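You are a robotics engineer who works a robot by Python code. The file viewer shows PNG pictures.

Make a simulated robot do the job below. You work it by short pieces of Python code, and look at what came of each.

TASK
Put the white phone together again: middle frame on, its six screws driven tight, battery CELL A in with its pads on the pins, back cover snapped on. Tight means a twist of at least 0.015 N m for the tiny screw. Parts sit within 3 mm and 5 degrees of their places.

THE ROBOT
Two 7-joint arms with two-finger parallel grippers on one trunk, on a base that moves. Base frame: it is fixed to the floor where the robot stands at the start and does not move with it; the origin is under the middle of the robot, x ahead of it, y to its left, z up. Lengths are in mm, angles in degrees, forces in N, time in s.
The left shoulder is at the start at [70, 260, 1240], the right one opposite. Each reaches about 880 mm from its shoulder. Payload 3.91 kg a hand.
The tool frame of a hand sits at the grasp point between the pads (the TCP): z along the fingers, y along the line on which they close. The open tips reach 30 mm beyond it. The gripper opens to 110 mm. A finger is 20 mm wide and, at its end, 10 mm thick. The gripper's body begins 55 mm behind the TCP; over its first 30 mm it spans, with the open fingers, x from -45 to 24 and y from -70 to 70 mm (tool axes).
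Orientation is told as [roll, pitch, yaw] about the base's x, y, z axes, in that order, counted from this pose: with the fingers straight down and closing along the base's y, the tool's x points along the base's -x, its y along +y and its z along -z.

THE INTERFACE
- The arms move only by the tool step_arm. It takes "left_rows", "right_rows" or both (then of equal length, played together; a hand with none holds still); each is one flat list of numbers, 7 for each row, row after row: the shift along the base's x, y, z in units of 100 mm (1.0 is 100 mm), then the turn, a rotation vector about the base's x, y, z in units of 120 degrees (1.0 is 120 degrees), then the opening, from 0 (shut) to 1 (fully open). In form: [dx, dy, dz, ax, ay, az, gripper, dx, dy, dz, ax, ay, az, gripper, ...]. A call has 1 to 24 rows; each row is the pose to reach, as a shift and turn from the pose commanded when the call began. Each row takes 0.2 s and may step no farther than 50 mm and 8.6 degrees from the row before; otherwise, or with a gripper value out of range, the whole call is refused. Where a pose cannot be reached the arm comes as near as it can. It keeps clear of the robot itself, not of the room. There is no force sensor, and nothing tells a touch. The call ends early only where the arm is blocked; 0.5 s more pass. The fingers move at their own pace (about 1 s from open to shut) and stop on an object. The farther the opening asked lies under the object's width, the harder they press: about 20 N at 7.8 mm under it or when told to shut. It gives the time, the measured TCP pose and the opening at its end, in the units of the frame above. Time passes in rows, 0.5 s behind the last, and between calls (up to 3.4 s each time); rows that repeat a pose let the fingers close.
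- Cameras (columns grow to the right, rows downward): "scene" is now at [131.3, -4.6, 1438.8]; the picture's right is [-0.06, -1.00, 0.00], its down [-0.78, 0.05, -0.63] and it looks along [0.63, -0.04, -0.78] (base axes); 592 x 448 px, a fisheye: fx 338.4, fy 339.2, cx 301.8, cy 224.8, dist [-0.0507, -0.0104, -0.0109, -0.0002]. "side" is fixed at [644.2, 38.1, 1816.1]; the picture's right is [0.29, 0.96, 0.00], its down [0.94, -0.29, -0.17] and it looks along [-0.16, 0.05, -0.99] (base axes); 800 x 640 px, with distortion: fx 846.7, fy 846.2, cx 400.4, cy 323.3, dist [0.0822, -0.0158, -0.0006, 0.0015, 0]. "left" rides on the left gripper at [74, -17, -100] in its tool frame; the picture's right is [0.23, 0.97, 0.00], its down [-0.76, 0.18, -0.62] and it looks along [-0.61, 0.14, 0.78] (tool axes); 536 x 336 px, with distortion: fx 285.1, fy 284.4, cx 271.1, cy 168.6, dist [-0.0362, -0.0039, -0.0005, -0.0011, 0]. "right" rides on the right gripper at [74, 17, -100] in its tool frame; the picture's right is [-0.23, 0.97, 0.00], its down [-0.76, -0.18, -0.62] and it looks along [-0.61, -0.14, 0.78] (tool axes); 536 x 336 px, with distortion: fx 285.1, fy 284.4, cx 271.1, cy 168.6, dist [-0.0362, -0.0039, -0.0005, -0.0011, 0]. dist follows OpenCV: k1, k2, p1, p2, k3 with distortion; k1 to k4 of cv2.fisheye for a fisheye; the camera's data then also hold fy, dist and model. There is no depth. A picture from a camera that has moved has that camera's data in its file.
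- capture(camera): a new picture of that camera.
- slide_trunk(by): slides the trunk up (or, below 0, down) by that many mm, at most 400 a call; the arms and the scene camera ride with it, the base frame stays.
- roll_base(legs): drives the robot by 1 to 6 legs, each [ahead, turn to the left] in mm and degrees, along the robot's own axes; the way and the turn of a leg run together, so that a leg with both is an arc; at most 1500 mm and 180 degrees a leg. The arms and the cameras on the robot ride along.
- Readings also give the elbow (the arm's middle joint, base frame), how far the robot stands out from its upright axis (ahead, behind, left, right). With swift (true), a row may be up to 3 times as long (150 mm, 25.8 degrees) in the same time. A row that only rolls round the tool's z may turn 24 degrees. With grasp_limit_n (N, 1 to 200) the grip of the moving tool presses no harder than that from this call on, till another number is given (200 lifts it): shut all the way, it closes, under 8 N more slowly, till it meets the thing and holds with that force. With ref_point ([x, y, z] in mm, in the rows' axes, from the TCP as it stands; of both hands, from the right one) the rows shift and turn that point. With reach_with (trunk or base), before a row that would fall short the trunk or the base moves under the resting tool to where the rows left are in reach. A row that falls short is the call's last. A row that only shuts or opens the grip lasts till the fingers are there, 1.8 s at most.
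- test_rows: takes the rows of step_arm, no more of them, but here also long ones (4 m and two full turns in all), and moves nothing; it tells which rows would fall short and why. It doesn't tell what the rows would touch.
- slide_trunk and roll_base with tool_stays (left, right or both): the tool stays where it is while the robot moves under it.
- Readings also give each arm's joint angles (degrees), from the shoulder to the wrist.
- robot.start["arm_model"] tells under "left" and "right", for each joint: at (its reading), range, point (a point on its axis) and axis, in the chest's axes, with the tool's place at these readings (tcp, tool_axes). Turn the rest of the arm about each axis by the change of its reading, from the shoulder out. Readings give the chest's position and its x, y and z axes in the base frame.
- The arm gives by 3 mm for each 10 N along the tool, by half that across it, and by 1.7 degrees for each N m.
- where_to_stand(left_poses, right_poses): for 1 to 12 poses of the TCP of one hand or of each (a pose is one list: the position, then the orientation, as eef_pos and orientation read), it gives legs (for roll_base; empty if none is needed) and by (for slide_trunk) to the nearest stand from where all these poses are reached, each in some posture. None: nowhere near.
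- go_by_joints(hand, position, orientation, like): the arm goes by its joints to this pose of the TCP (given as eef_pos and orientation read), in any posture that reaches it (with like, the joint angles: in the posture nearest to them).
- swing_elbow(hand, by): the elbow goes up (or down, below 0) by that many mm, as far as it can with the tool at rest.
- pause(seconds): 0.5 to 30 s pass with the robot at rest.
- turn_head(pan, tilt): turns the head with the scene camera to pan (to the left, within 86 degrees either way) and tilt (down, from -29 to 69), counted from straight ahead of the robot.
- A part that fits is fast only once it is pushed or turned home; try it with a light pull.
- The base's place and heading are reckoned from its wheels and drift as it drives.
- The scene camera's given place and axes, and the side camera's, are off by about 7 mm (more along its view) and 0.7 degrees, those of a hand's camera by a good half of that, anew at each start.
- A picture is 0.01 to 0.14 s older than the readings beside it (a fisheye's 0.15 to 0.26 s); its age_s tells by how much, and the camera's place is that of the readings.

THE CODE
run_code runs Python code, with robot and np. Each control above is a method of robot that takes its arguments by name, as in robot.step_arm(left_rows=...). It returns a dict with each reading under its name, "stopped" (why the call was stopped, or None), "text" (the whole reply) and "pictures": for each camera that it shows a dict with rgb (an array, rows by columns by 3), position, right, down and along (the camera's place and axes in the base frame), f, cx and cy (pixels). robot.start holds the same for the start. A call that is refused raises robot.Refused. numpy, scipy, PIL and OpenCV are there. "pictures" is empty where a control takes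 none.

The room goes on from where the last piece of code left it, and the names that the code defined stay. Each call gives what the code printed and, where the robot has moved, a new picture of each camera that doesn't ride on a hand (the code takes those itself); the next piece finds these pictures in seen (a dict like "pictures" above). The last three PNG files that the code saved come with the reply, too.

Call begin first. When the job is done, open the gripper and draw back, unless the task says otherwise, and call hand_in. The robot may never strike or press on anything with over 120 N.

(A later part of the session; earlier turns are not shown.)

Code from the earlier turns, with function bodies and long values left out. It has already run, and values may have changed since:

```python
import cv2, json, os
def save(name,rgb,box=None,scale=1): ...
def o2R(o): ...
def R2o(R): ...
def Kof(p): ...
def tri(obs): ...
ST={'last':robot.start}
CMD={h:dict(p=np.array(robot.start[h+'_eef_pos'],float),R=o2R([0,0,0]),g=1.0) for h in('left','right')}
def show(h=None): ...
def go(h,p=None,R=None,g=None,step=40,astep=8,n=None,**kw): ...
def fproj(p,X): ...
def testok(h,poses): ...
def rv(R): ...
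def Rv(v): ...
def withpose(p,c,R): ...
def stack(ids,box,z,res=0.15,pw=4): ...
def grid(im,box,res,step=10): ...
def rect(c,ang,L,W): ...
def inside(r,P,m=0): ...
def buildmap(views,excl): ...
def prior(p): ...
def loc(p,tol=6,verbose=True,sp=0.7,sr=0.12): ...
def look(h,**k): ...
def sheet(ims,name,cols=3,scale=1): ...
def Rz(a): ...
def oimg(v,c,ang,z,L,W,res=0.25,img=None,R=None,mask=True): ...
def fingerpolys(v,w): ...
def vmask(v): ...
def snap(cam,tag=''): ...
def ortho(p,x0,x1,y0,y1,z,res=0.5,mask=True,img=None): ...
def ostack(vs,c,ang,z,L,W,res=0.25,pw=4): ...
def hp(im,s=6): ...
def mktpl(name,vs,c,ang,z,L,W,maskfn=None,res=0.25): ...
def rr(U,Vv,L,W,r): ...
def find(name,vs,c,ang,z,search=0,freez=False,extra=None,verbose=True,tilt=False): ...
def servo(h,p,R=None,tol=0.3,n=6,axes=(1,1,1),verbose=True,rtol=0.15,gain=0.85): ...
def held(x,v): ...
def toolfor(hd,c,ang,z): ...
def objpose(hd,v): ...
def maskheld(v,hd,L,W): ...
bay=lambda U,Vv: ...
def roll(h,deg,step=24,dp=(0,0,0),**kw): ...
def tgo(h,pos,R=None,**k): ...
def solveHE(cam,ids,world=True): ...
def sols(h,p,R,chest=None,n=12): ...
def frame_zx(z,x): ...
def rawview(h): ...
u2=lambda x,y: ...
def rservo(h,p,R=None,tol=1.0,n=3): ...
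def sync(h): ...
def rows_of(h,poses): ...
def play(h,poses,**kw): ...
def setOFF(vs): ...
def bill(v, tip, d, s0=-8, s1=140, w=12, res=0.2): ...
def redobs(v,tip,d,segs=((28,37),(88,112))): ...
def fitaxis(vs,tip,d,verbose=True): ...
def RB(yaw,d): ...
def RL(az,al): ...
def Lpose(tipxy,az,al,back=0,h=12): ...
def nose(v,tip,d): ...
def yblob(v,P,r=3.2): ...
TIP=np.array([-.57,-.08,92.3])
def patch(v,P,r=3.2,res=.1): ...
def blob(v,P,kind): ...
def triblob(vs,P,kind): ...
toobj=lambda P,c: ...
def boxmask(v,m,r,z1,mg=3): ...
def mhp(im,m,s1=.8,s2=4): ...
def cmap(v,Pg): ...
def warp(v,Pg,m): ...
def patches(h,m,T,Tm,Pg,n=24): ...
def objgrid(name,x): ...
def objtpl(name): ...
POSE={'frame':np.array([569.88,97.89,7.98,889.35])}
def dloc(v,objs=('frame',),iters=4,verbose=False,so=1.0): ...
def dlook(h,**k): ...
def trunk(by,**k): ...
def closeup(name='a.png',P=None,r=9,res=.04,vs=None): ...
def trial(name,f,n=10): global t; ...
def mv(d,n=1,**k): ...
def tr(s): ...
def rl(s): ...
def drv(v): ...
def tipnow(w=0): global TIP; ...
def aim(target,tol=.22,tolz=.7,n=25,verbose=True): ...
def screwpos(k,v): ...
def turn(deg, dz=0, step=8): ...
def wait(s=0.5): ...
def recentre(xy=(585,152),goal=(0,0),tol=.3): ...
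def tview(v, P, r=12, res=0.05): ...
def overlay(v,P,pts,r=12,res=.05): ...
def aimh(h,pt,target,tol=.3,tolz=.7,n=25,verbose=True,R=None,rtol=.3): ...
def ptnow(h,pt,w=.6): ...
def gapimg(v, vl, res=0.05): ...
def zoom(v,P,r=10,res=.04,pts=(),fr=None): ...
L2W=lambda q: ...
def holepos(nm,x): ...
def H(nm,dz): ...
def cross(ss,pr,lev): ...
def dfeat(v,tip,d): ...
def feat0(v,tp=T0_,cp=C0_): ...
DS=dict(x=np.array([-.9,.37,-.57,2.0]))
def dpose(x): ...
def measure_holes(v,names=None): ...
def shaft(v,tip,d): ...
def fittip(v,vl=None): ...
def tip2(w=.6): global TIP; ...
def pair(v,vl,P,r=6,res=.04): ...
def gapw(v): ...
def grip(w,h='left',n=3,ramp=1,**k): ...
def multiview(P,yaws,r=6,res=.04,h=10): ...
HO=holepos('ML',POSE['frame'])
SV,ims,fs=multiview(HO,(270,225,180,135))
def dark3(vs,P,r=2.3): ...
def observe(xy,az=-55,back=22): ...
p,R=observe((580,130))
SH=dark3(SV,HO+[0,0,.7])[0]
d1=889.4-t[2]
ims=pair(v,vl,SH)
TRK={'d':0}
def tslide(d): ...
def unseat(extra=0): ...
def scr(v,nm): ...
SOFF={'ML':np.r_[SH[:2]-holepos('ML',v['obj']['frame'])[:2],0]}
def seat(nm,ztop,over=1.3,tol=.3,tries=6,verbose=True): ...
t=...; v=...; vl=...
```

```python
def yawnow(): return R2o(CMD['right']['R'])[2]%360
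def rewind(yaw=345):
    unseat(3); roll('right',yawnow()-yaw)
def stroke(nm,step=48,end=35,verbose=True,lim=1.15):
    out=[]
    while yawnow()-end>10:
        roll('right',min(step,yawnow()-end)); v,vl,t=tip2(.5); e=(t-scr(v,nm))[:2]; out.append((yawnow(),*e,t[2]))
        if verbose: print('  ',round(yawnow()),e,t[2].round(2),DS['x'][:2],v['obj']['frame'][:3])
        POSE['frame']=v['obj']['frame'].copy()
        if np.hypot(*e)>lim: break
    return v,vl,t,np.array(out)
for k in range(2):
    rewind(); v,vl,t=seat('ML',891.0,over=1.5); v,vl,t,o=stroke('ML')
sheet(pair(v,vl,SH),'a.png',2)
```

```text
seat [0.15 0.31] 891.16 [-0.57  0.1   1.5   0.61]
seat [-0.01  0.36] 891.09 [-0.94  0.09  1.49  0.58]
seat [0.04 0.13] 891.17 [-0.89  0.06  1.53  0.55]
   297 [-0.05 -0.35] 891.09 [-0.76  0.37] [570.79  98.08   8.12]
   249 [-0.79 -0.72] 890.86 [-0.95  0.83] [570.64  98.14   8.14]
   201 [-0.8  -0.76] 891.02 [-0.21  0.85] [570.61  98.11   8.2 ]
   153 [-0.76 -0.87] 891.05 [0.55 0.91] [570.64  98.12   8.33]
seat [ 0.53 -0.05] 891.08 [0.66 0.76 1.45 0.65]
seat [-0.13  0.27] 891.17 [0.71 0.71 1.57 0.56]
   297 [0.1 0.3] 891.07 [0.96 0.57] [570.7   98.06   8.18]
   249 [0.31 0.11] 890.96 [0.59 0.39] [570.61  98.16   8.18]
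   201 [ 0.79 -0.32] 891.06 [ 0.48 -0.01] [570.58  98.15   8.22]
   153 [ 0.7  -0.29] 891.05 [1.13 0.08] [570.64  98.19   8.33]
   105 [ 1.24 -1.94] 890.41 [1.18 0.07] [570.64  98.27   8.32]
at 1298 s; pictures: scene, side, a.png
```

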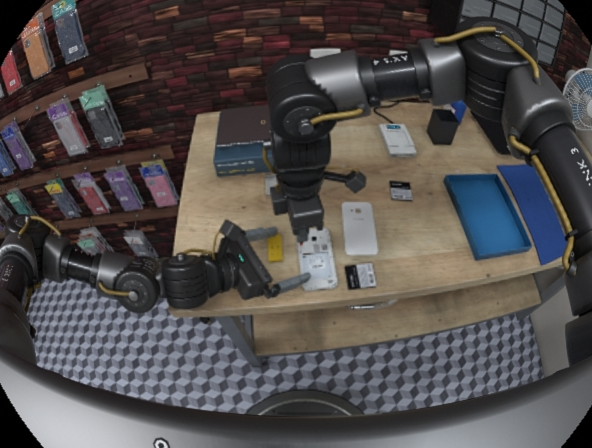

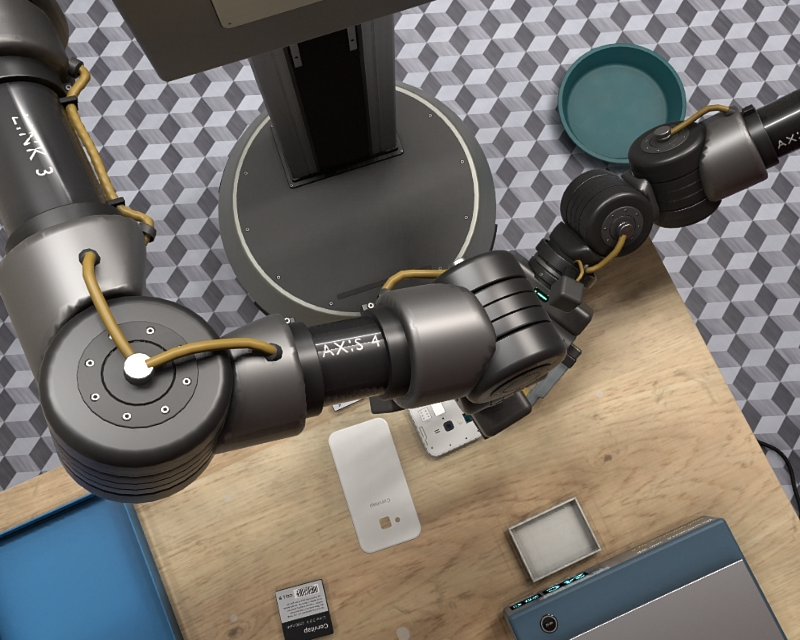

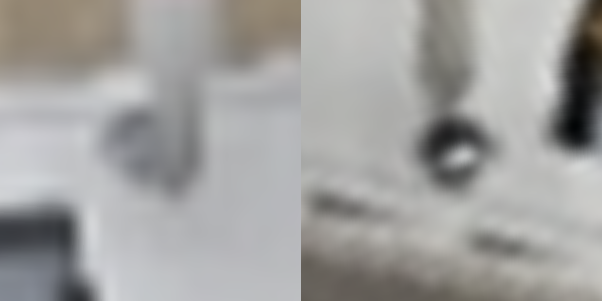

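```python
unseat(); go('right',CMD['right']['p']+[0,0,20],step=10); roll('right',yawnow()-190); tgo('right',[600,60,1100],step=25)
Rh0=RL(-55,0); tgo('left',[545,190,965],Rh0,step=20); wait(.6); vl=look('left')
tg=vl['p']+vl['R']@[62,-12,-62]; print(tg,vl['position'])
ok=tgo('right',tg+[25,-35,92.5+8],[0,0,190],step=20) and tgo('right',tg+[0,0,92.5],[0,0,190],step=10); wait(.8)
ims=[]
def nearview():
    vl=rawview('left'); v=rawview('right'); P=v['p']+v['R']@(TIP-[0,0,2]); return zoom(vl,P,5.5,.04)[0],vl
for k in range(6):
    if k: roll('right',15); wait(.8)
    a,vl=nearview(); ims.append(a)
sheet(ims,'a.png',6); save('b.png',vl['rgb'],None,1.5)
```

```text
loc 1018 p [549.69 187.76 965.67] o [-106.14   89.91   18.82] n 24 / 42 sd [0.32 0.29 0.35] vs read [2.61 0.32 2.13]
[ 523.9   245.42 1027.66] [ 502.38  283.19 1041.47]
at 1317 s; pictures: scene, side, a.png, b.png
```

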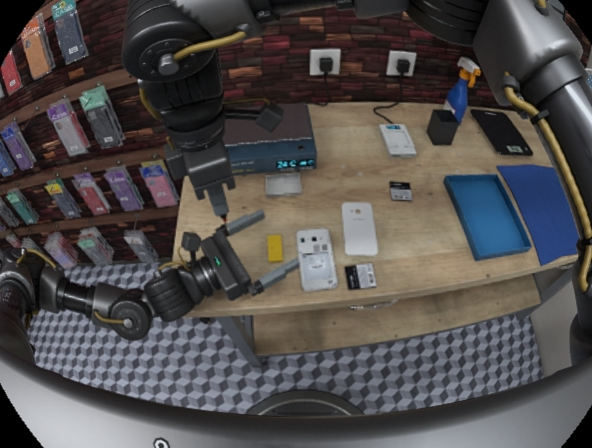

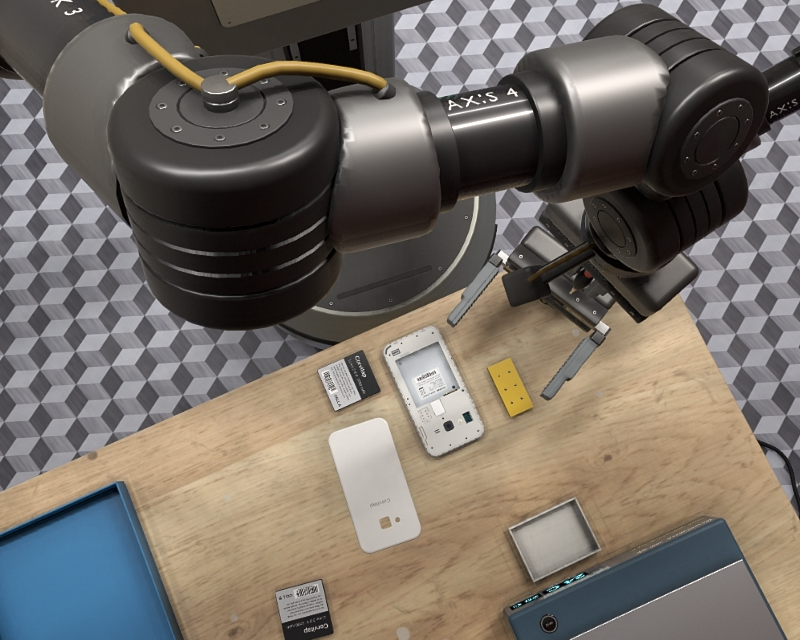

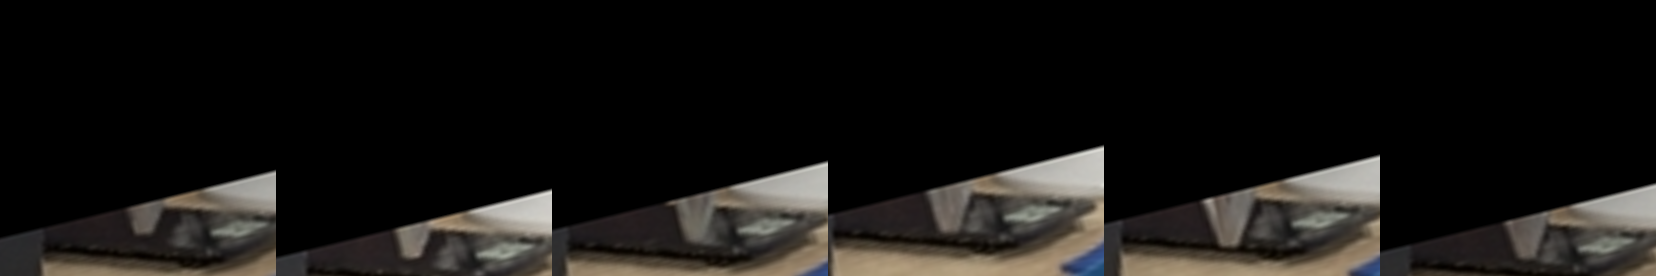

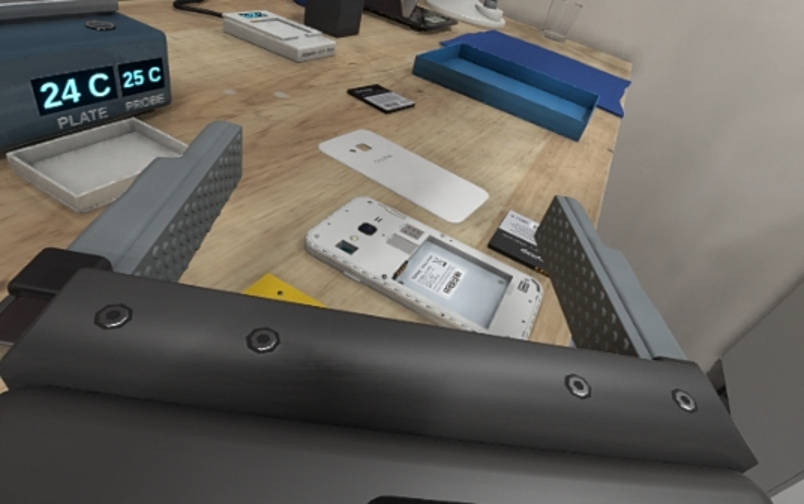

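```python
tgo('right',CMD['right']['p']+[0,0,-9],step=5); wait(.8); ims=[]
def nearview():
    vl=rawview('left'); v=rawview('right'); P=v['p']+v['R']@(TIP-[0,0,1]); return zoom(vl,P,4.5,.04)[0],vl
for k in range(7):
    if k: roll('right',-15); wait(.8)
    a,vl=nearview(); ims.append(a); print(round(yawnow()),end=' ')
sheet(ims,'a.png',7)
```

```text
115 130 145 160 175 190 205
at 1327 s; pictures: scene, side, a.png
```

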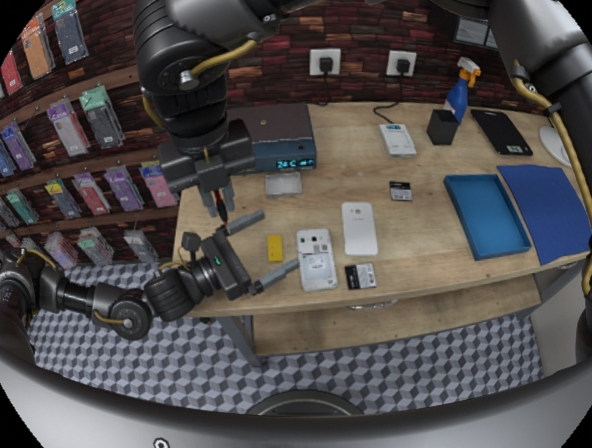

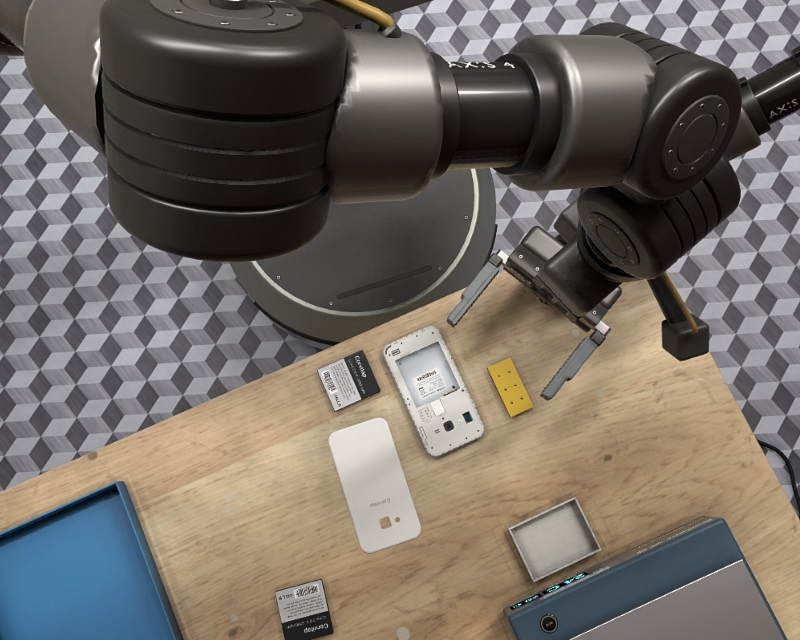

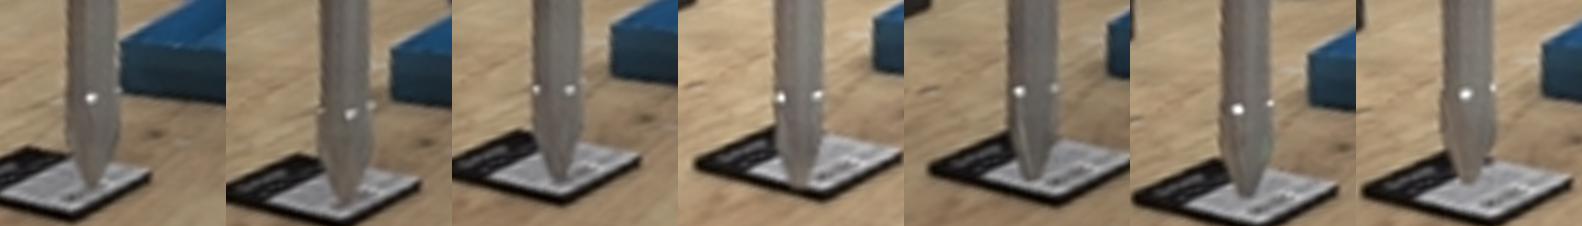

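```python
pnear=CMD['right']['p'].copy(); before=ims[-1]
vl=rawview('left'); c=vl['p']+vl['R']@[0,0,20]
tgo('right',pnear+[40,-55,0],step=20); tgo('right',c+[0,0,92.5-48],step=20); wait(.6)
v=look('right'); vl=rawview('left'); print('driver in left tool',vl['R'].T@(v['p']+v['R']@[0.3,0,44]-vl['p']))
grip(20); vl=rawview('left'); save('b.png',vl['rgb'],None,1.5)
```

```text
loc 1046 p [ 565.11  164.55 1015.25] o [  -0.13   -0.22 -154.76] n 128 / 162 sd [0.22 0.16 0.21] vs read [1.34 1.15 1.41]
driver in left tool [ 7.66 -1.81 29.13]
at 1333 s; pictures: scene, side, b.png
```

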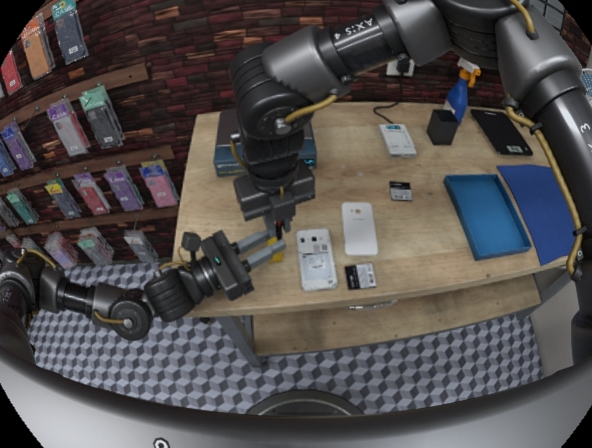

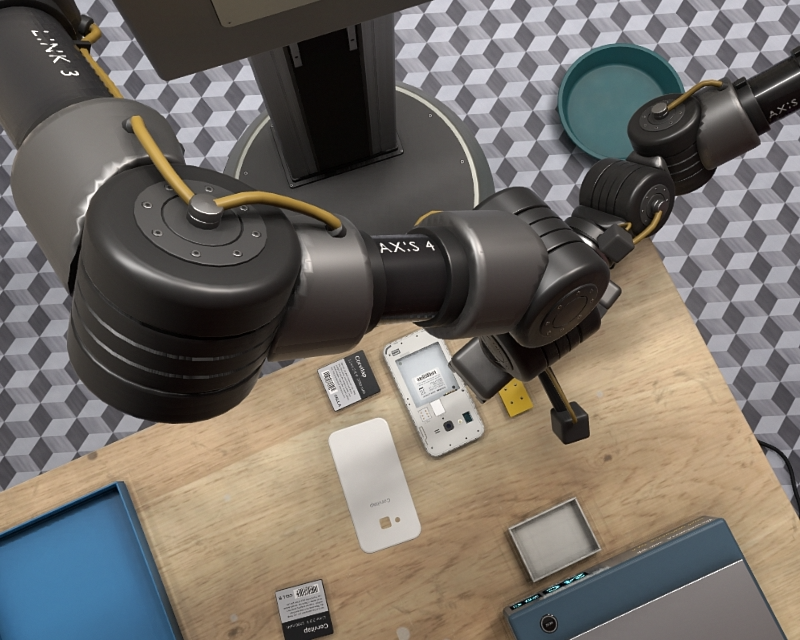

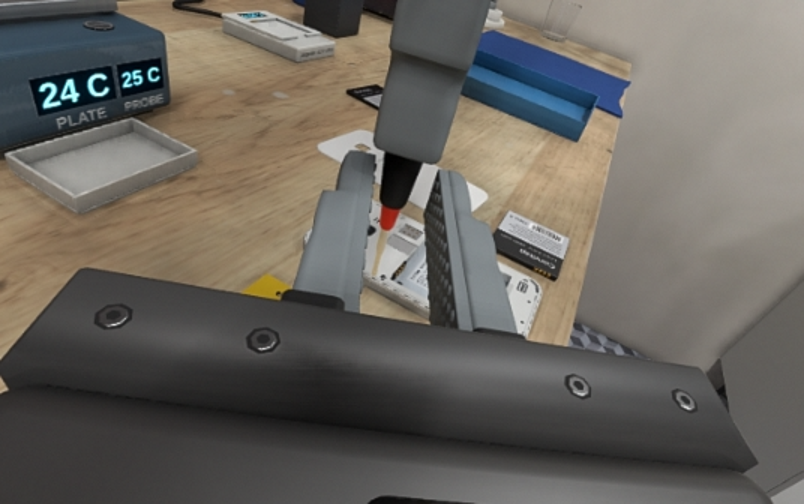

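```python
def resync(h,v): CMD[h]['p']=v['p'].copy()
resync('right',v)
for k in range(3):
    v=look('right',verbose=False); vl=rawview('left'); e=vl['R'].T@(v['p']+v['R']@[0.3,0,44]-vl['p'])-[2,-.3,20]; print(e)
    if np.linalg.norm(e)<1: break
    go('right',CMD['right']['p']-vl['R']@e); wait(.6)
print(grip(0,grasp_limit_n=5)); roll('right',45,15); wait(.5); print(grip(40,grasp_limit_n=200),round(yawnow()))
grip(110); vl=rawview('left'); tg=vl['p']+vl['R']@[53,-12,-62]
tgo('right',CMD['right']['p']+[0,0,110],step=20); tgo('right',tg+[0,0,92.5],step=15); wait(.8); ims2=[]
for k in range(4):
    if k: roll('right',-15); wait(.8)
    a,vl=nearview(); ims2.append(a); print(round(yawnow()),end=' ')
sheet(ims[3:7]+ims2,'a.png',4)
```

```text
[ 5.64 -2.06  8.74]
[-0.21  0.83  0.37]
12.6
40.4 160
160 175 190 205
at 1348 s; pictures: scene, side, a.png
```

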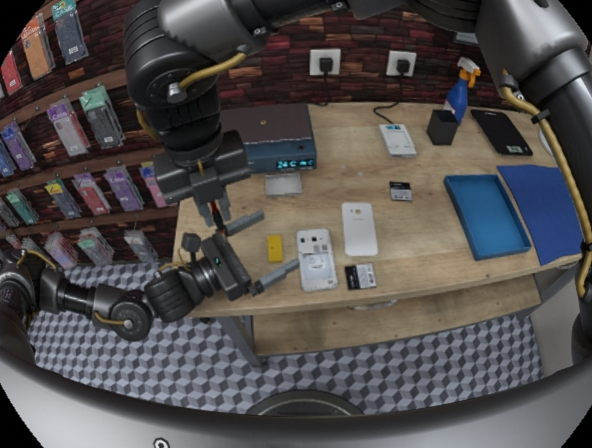

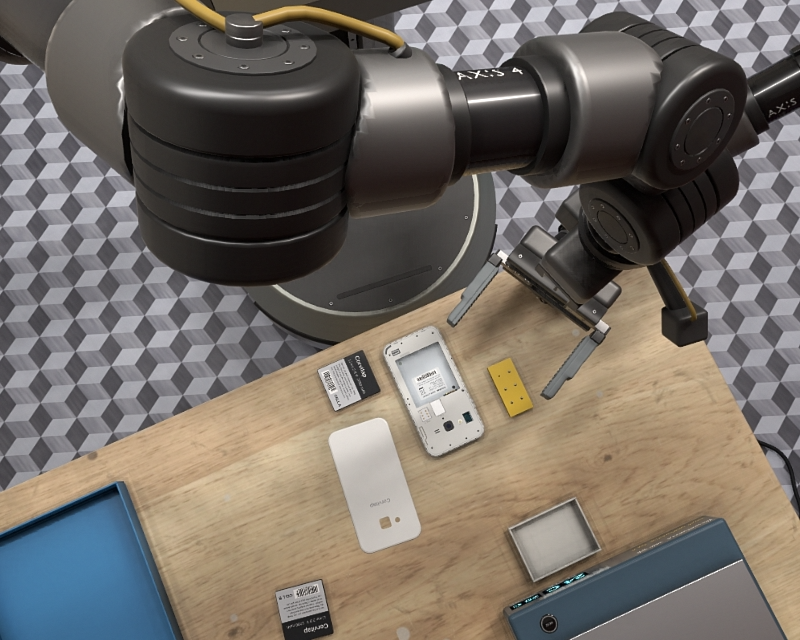

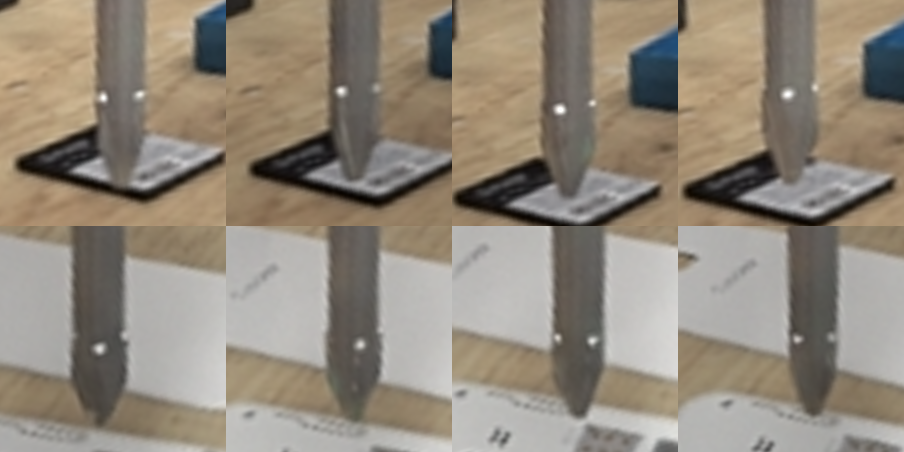

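```python
vl=rawview('left'); c=vl['p']+vl['R']@[0,0,20]
tgo('right',CMD['right']['p']+[42,-58,0],step=20); tgo('right',c+[0,0,92.5-38],[0,0,215],step=20); wait(.6)
for k in range(5):
    v=look('right',verbose=False); vl=rawview('left'); e=vl['R'].T@(v['p']+v['R']@[0.3,0,92.5-38]-vl['p'])-[0,-.3,20]; print(e)
    if np.linalg.norm(e)<.9: break
    go('right',CMD['right']['p']-vl['R']@e*.8); wait(.6)
print(grip(0,grasp_limit_n=20,n=4)); v=look('right'); fittip(v); tA,dA=drv(v); print(tA,np.degrees(dA),DS)
print(grip(20,'right')); v=look('right'); vl=rawview('left'); sheet([v['rgb'],vl['rgb']],'a.png',2,1.4)
```

```text
[-1.06  0.92 -1.78]
[-0.36 -0.23 -0.29]
10.9
loc 1067 p [ 558.16  171.09 1017.26] o [   0.09   -0.18 -144.33] n 104 / 137 sd [0.21 0.19 0.23] vs read [2.12 0.71 1.02]
[554.85 168.51 924.92] [ 2.75  2.14 57.19] {'x': array([-3.9 ,  0.02,  3.31,  0.7 ])}
19.9
loc 1068 p [ 558.47  171.29 1018.57] o [  -0.     -0.16 -144.33] n 127 / 153 sd [0.22 0.18 0.3 ] vs read [2.03 0.82 1.13]
at 1356 s; pictures: scene, side, a.png
```

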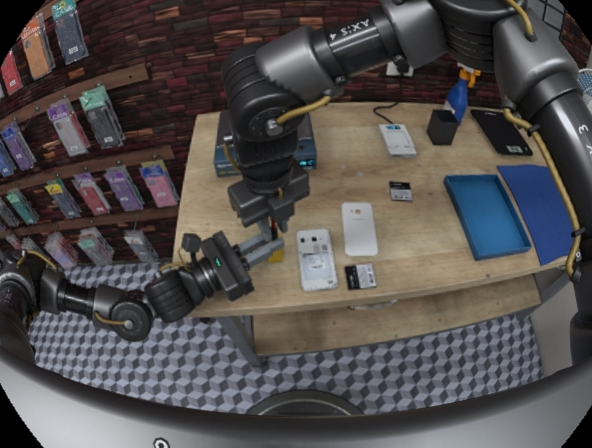

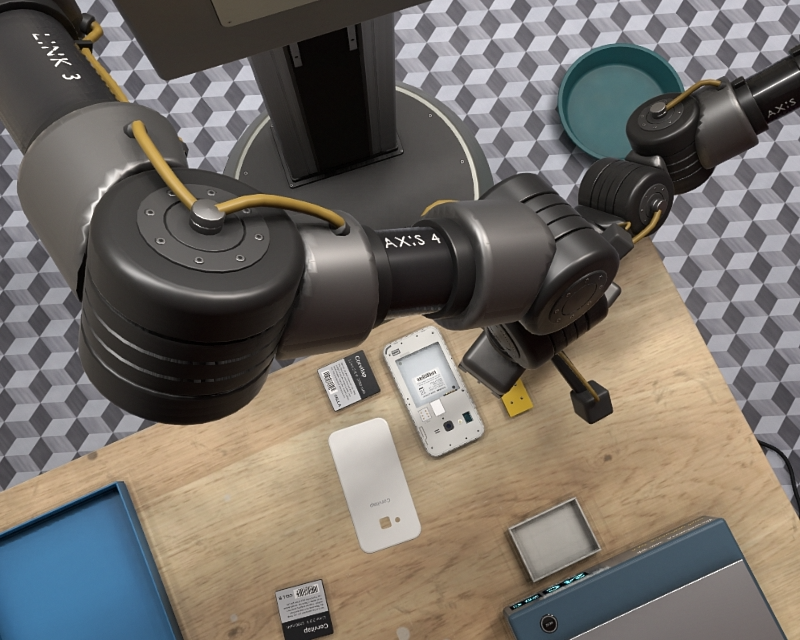

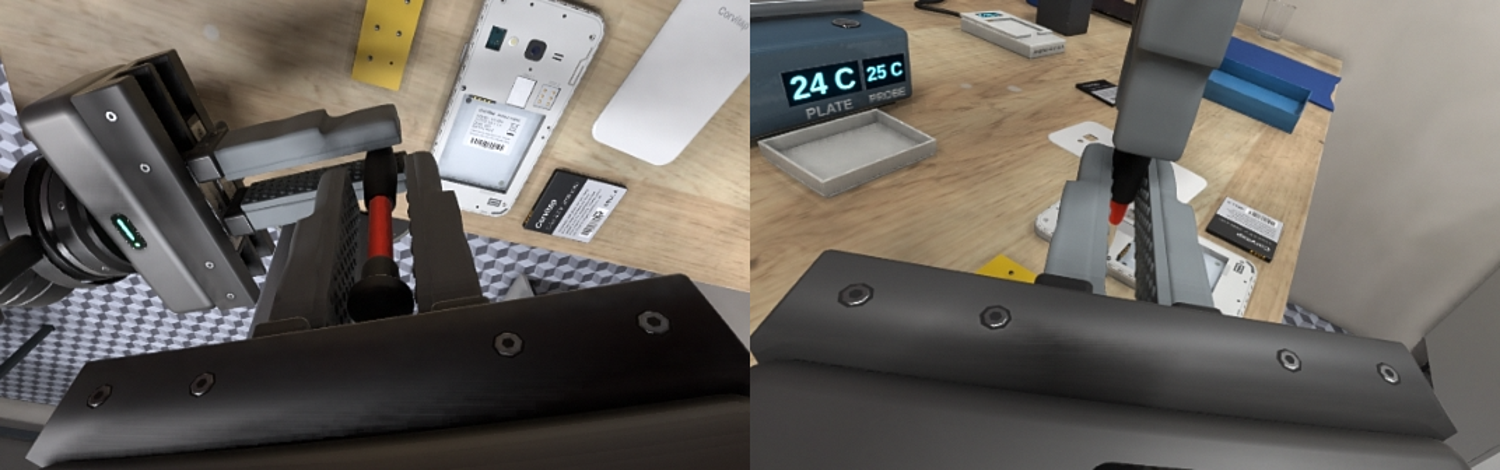

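```python
grip(56,'right'); ST['driver']=False; resync('right',v)
vl=rawview('left'); tip0=vl['p']+vl['R']@[-38,-.3,20]; print(tip0)
HV=[]
for yaw in (215,170,125,100):
    R=o2R([0,0,yaw])
    if not tgo('right',tip0+[0,0,112]+R@[14,0,0],R,step=15): break
    wait(.6);HV.append(dloc(look('right',verbose=False)))
tipA,dA=fitaxis(HV,tip0,[0,0,1]); sheet([bill(v,tipA,dA)[0] for v in HV]+[bill(vl,tipA,dA)[0]],'a.png',5,1)
```

```text
[558.71 170.87 925.17]
tip [559.22 171.9  925.17] tilt deg [0.33 0.05] rms 0.08
   [(10, -0.09)]   [(10, 0.1)]   [(10, -0.02)]   [(11, -0.04)]
at 1366 s; pictures: scene, side, a.png
```

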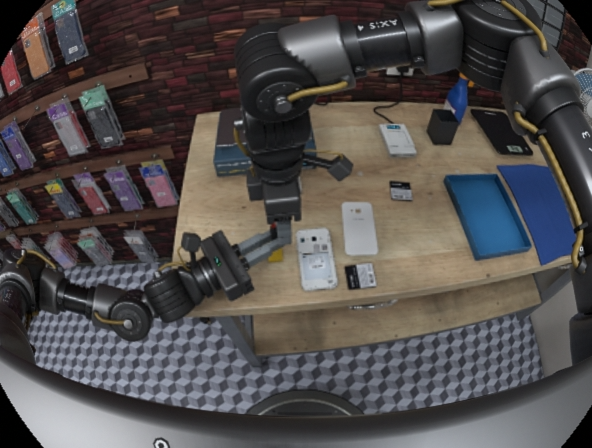

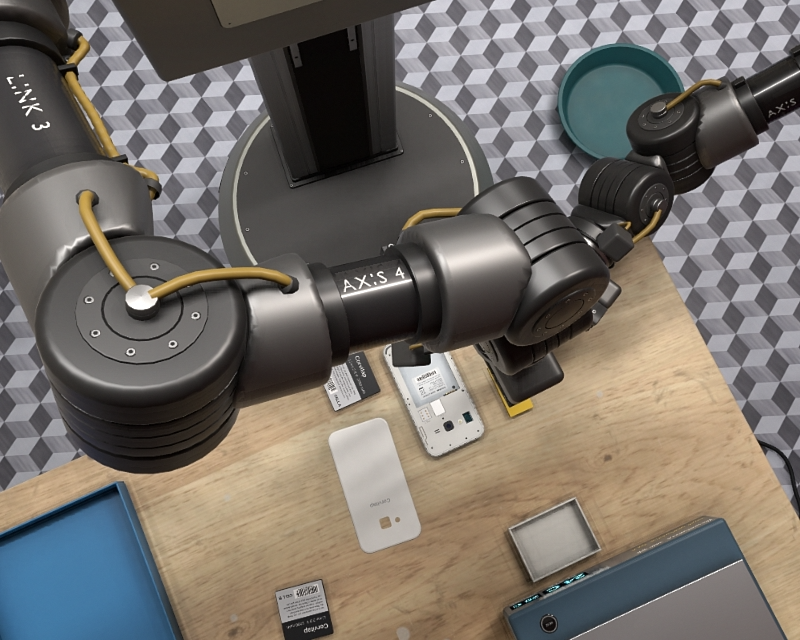

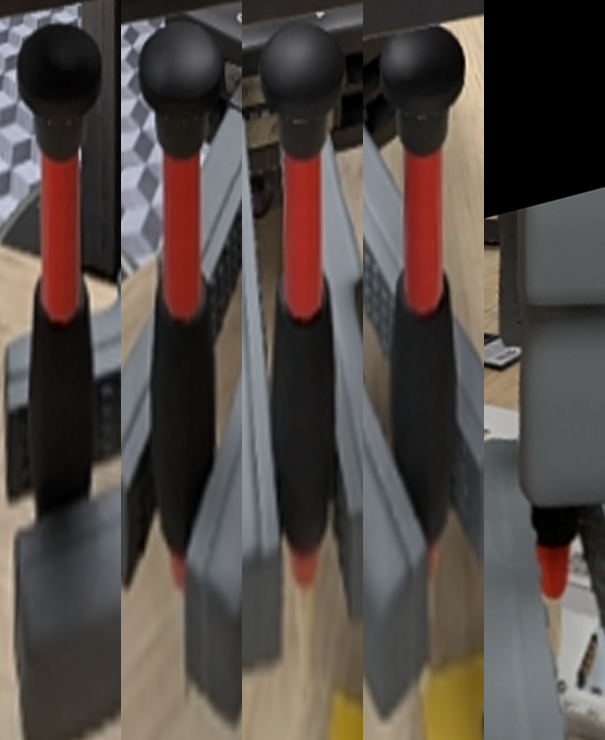

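```python
AL=11.;DT=np.array([-np.sin(np.radians(AL)),0,-np.cos(np.radians(AL))]);TIPN=np.array([-5.0,0,29.3])-55*DT
def RD(yaw,al=None): return o2R([0,0,yaw])@Rv([0,-(AL if al is None else al),0])
tipA=np.array([559.5,171.9,925.5]);print(TIPN,RD(215)@DT)
tgo('right',tipA+[0,0,14]-RD(215)@TIPN,RD(215),step=15); grip(32,'right')
v,t=aimh('right',TIPN,tipA+[0,0,5],tol=1,tolz=1.5,R=RD(215),n=6)
v,t=aimh('right',TIPN,tipA,tol=.5,tolz=.7,R=RD(215),n=10)
print(grip(0,'right',n=4,grasp_limit_n=200)); v=dlook('right'); vl=rawview('left'); sheet([v['rgb'],vl['rgb']],'a.png',2,1.4)
```

```text
[ 5.49  0.   83.29] [-0. -0.  1.]
aim right 6 [558.86 171.62 930.94] err [ 0.64  0.28 -0.44] [ 0.27 -0.17  0.17]
aim right 1 [559.39 172.35 925.47] err [ 0.11 -0.45  0.03] [ 0.03  0.03 -0.15]
11.6
at 1382 s; pictures: scene, side, a.png
```

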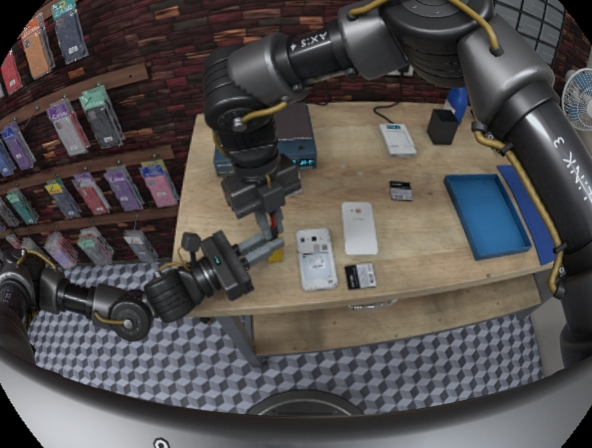

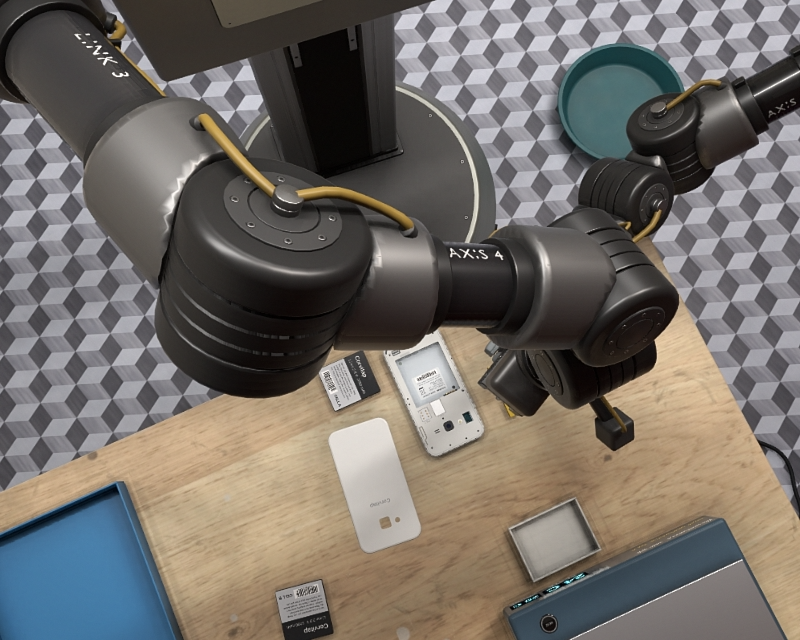

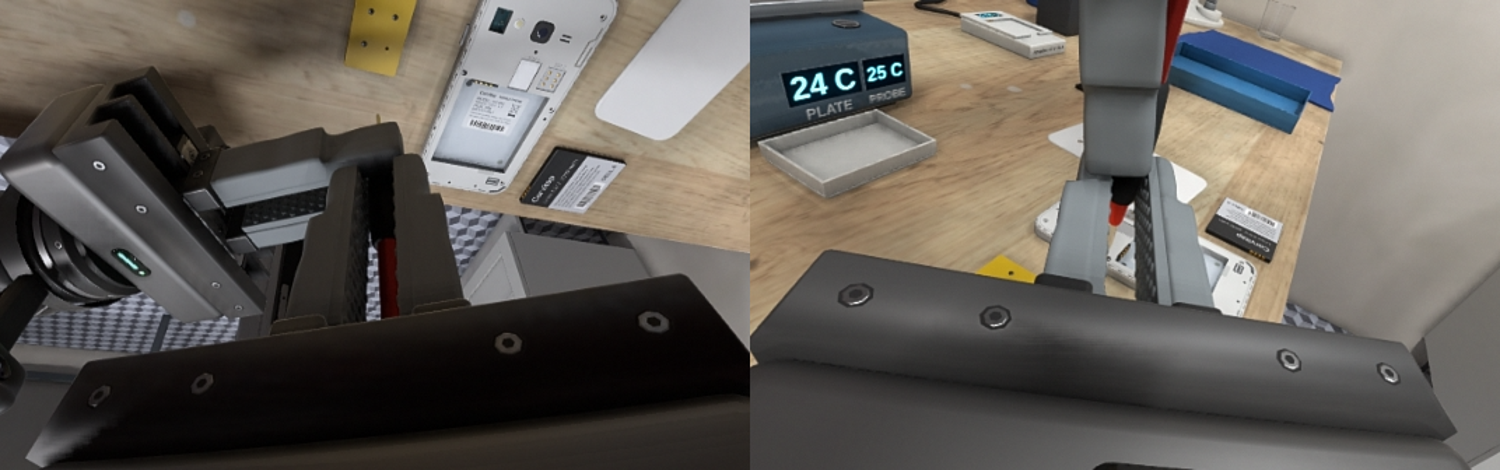

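```python
import inspect
print(grip(17,'left',n=4,grasp_limit_n=200)); wait(.6); show()
vr=rawview('right'); vl=rawview('left')
sheet([vr['rgb'],vl['rgb']],'a.png',2,1.5)
```

```text
17.0
left t 1383.7 pos [546.7, 186.6, 966.2] ori [116.4, 89.9, -118.3] w 17.0 cmd [545. 190. 965.] [-125.   90.    0.] J [48.3, 44.1, -110.4, 118.1, 40.8, -4.5, -138.6]
right t 1383.7 pos [566.5, 177.0, 1008.1] ori [0.0, -11.0, -145.2] w 11.6 cmd [ 568.64  179.16 1008.54] [   0.07  -10.79 -145.33] J [109.0, -17.9, -122.4, 80.5, -59.4, 33.8, -24.5]
at 1384 s; pictures: scene, side, a.png
```

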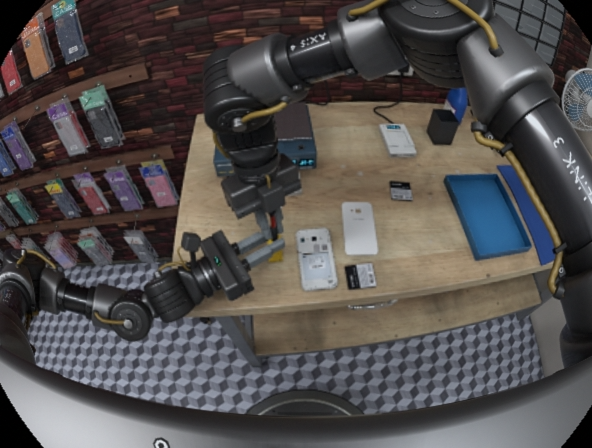

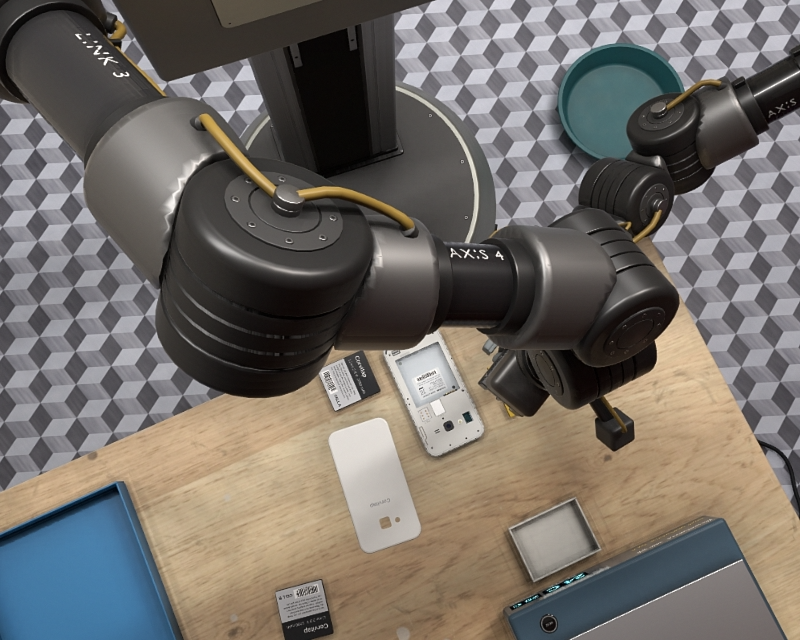

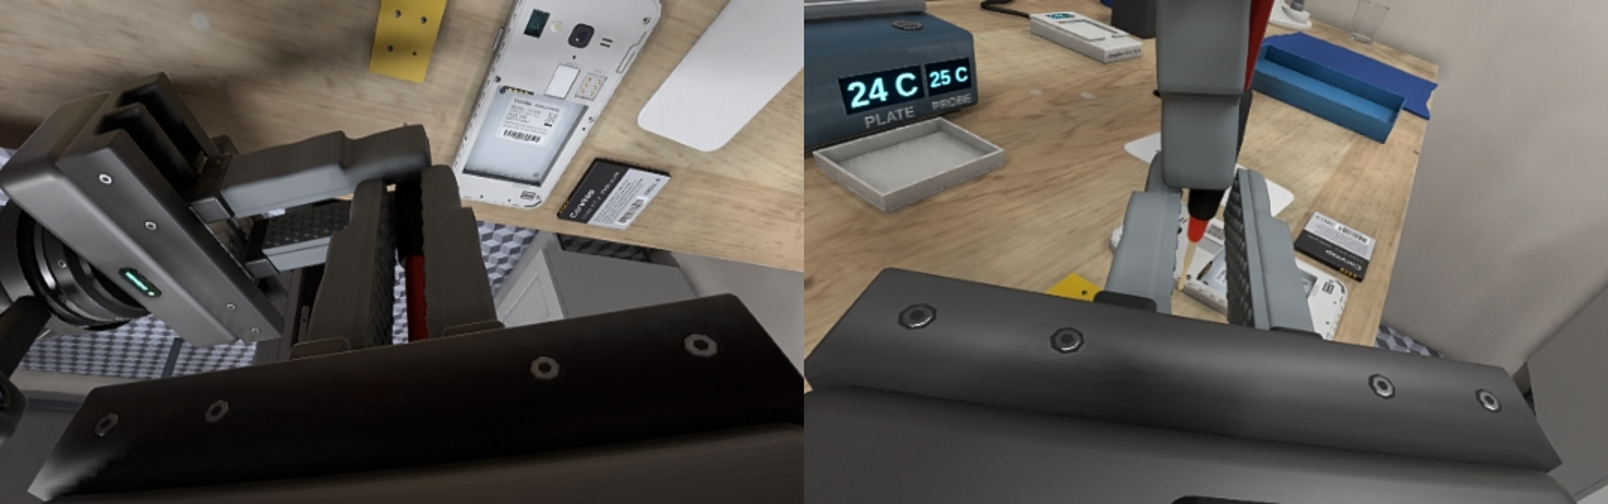

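```python
grip(40,'left',n=3)
c=CMD['left']; go('left',c['p']-c['R'][:,2]*70)
ST['driver']=True
p,R=Lpose((559.5,171.9),-55,25,65,20); print(p,R2o(R)); print(tgo('left',p,R))
wait(.6); show()
vr=rawview('right'); vl=rawview('left')
sheet([vr['rgb'],vl['rgb']],'a.png',2,1.5)
```

```text
[507.04 246.82 913.76] [  0.  65. 125.]
True
left t 1388.6 pos [507.2, 246.4, 916.7] ori [-0.4, 65.1, 124.7] w 40.2 cmd [507.04 246.82 913.76] [ -0.  65. 125.] J [56.9, 53.6, -118.1, 127.2, 24.4, -21.0, -133.4]
right t 1388.6 pos [566.2, 177.0, 1007.9] ori [0.0, -11.0, -145.2] w 11.6 cmd [ 568.64  179.16 1008.54] [   0.07  -10.79 -145.33] J [108.9, -17.9, -122.5, 80.5, -59.4, 33.7, -24.5]
at 1389 s; pictures: scene, side, a.png
```

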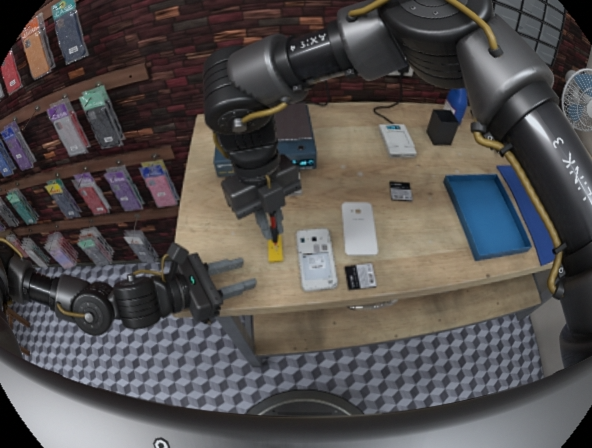

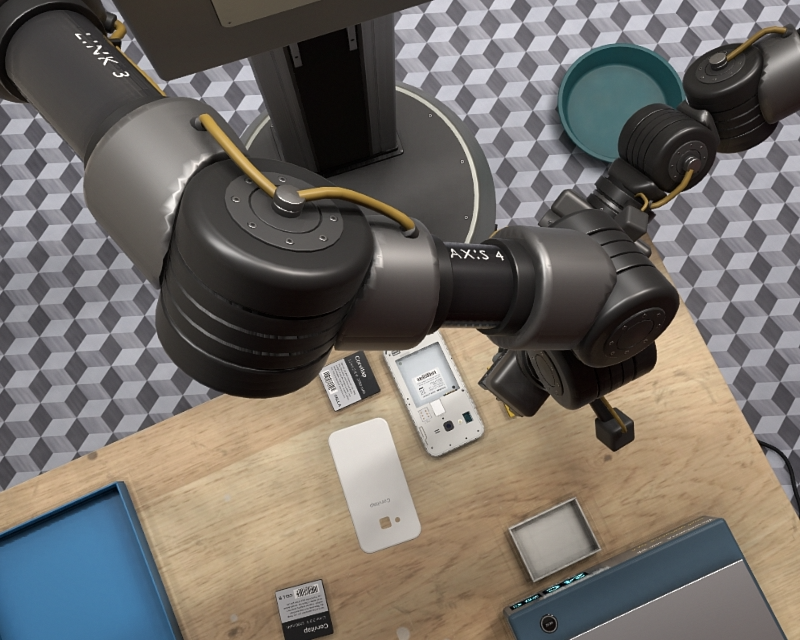

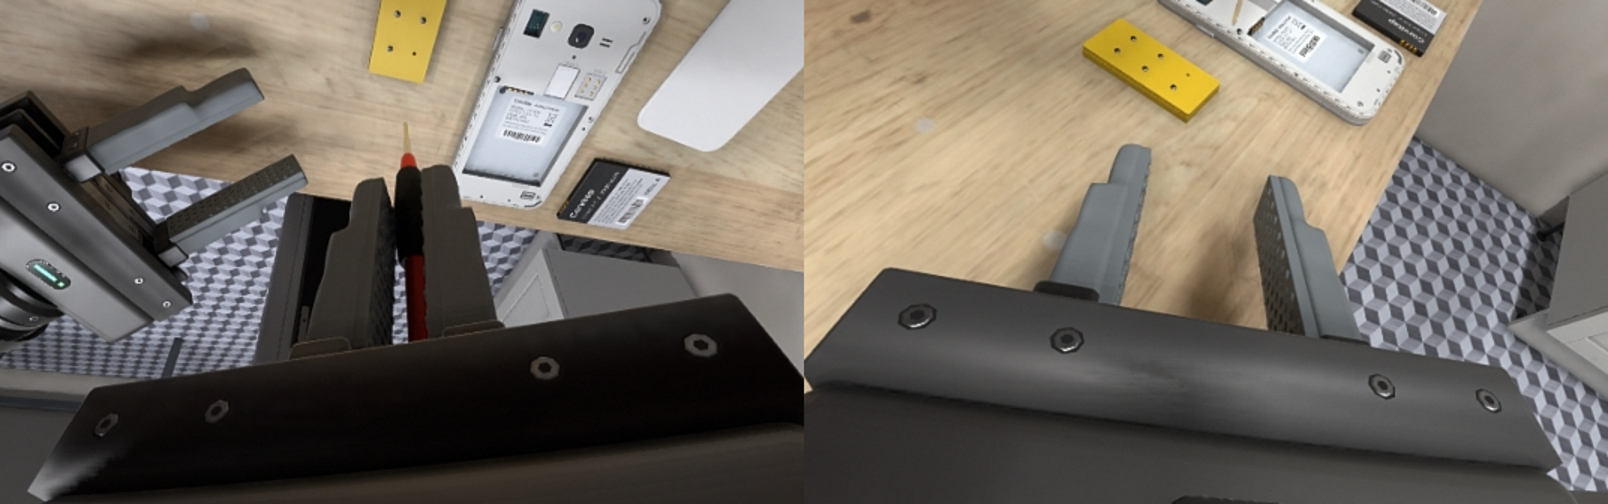

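```python
DRV=dict(tip=TIPN.copy(),d=np.array(DT)/np.linalg.norm(DT))
def dmaskpts():
    return np.array([DRV['tip']+DRV['d']*s+[a*r,b*r,0] for s,r in((-4,3),(30,6),(45,8),(80,9)) for a in(-1,1) for b in(-1,1)])
src=inspect.getsource(dloc).replace("P=np.array([[a,b,z] for a in(-7,7) for b in(-7,7) for z in(20,60)]+[[a,b,97] for a in(-3,3) for b in(-3,3)])","P=dmaskpts()")
DLOC_SRC=src
exec(src)
def RD(yaw):
    # tool orientation with the driver's axis upright
    R0=o2R([0,0,0]); d=R0@DRV['d']; ax=np.cross(d,[0,0,1.]); a=np.degrees(np.arctan2(np.linalg.norm(ax),d[2]))
    return Rz(yaw)@Rv(ax/np.linalg.norm(ax)*a)@R0
print(R2o(RD(215)))
def tipcmd(): return CMD['right']['p']+CMD['right']['R']@DRV['tip']
def cone(y0,y1,tp,dz=0,step=8.4):
    n=max(1,int(np.ceil(abs(y1-y0)/step-1e-9)))
    return [(tp+[0,0,dz*(i+1)/n]-RD(y0+(y1-y0)*(i+1)/n)@DRV['tip'],RD(y0+(y1-y0)*(i+1)/n),0.) for i in range(n)]
v=dlook('right',verbose=True); resync('right',v); print(tipcmd())
tgt=np.r_[holepos('ML',POSE['frame'])[:2],901]
print(tgo('right',tgt+[0,0,20]-RD(215)@DRV['tip'],RD(215))); tgo('right',tgt-RD(215)@DRV['tip'],RD(215))
p,R=Lpose(tgt,-55,25,55,20); print(tgo('left',p,R)); wait(.6)
print(testok('right',cone(215,355,tgt)))
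print(testok('right',cone(215,20,tgt)))
v=dlook('right',verbose=True);vl=dlook('left',verbose=True)
sheet([v['rgb'],vl['rgb']],'a.png',2,1.5)
ims=[]
for c_ in (v,vl):
    im,ss,ts,n=bill(c_,v['p']+v['R']@DRV['tip'],v['R']@DRV['d'],-8,45,10,.06); im=im.copy(); im[::20,len(ts)//2]=(0,0,255); im[np.argmin(np.abs(ss)),::6]=(0,0,255); ims.append(im)
sheet(ims,'b.png',2)
```

```text
[   0.  -11. -145.]
1090 [ 568.48  178.24 1007.79] [   0.05  -11.   -144.86] [152, 39] 1 [0.06 0.05 0.07] {'frame': array([570.63,  98.11,   8.19, 889.35])}
[560.15 172.36 924.95]
True
True
every row is in reach
right hand would fall short: row 23 (row 23: the arm would meet the robot's body; short by 0.0 mm and 4.0 degrees; another posture of the arm reaches the last pose; with reach_with the robot looks for a place from which the rows are in reach)
1091 [589.33 135.02 983.87] [  -0.07  -10.9  -144.35] [150, 29] 2 [0.05 0.06 0.05] {'frame': array([570.56,  98.17,   8.21, 889.35])}
1092 [535.49 195.58 915.05] [ -0.44  65.19 125.06] [162, 38] 1 [0.02 0.03 0.05] {'frame': array([570.73,  97.96,   8.13, 889.35])}
at 1392 s; pictures: scene, side, a.png, b.png
```

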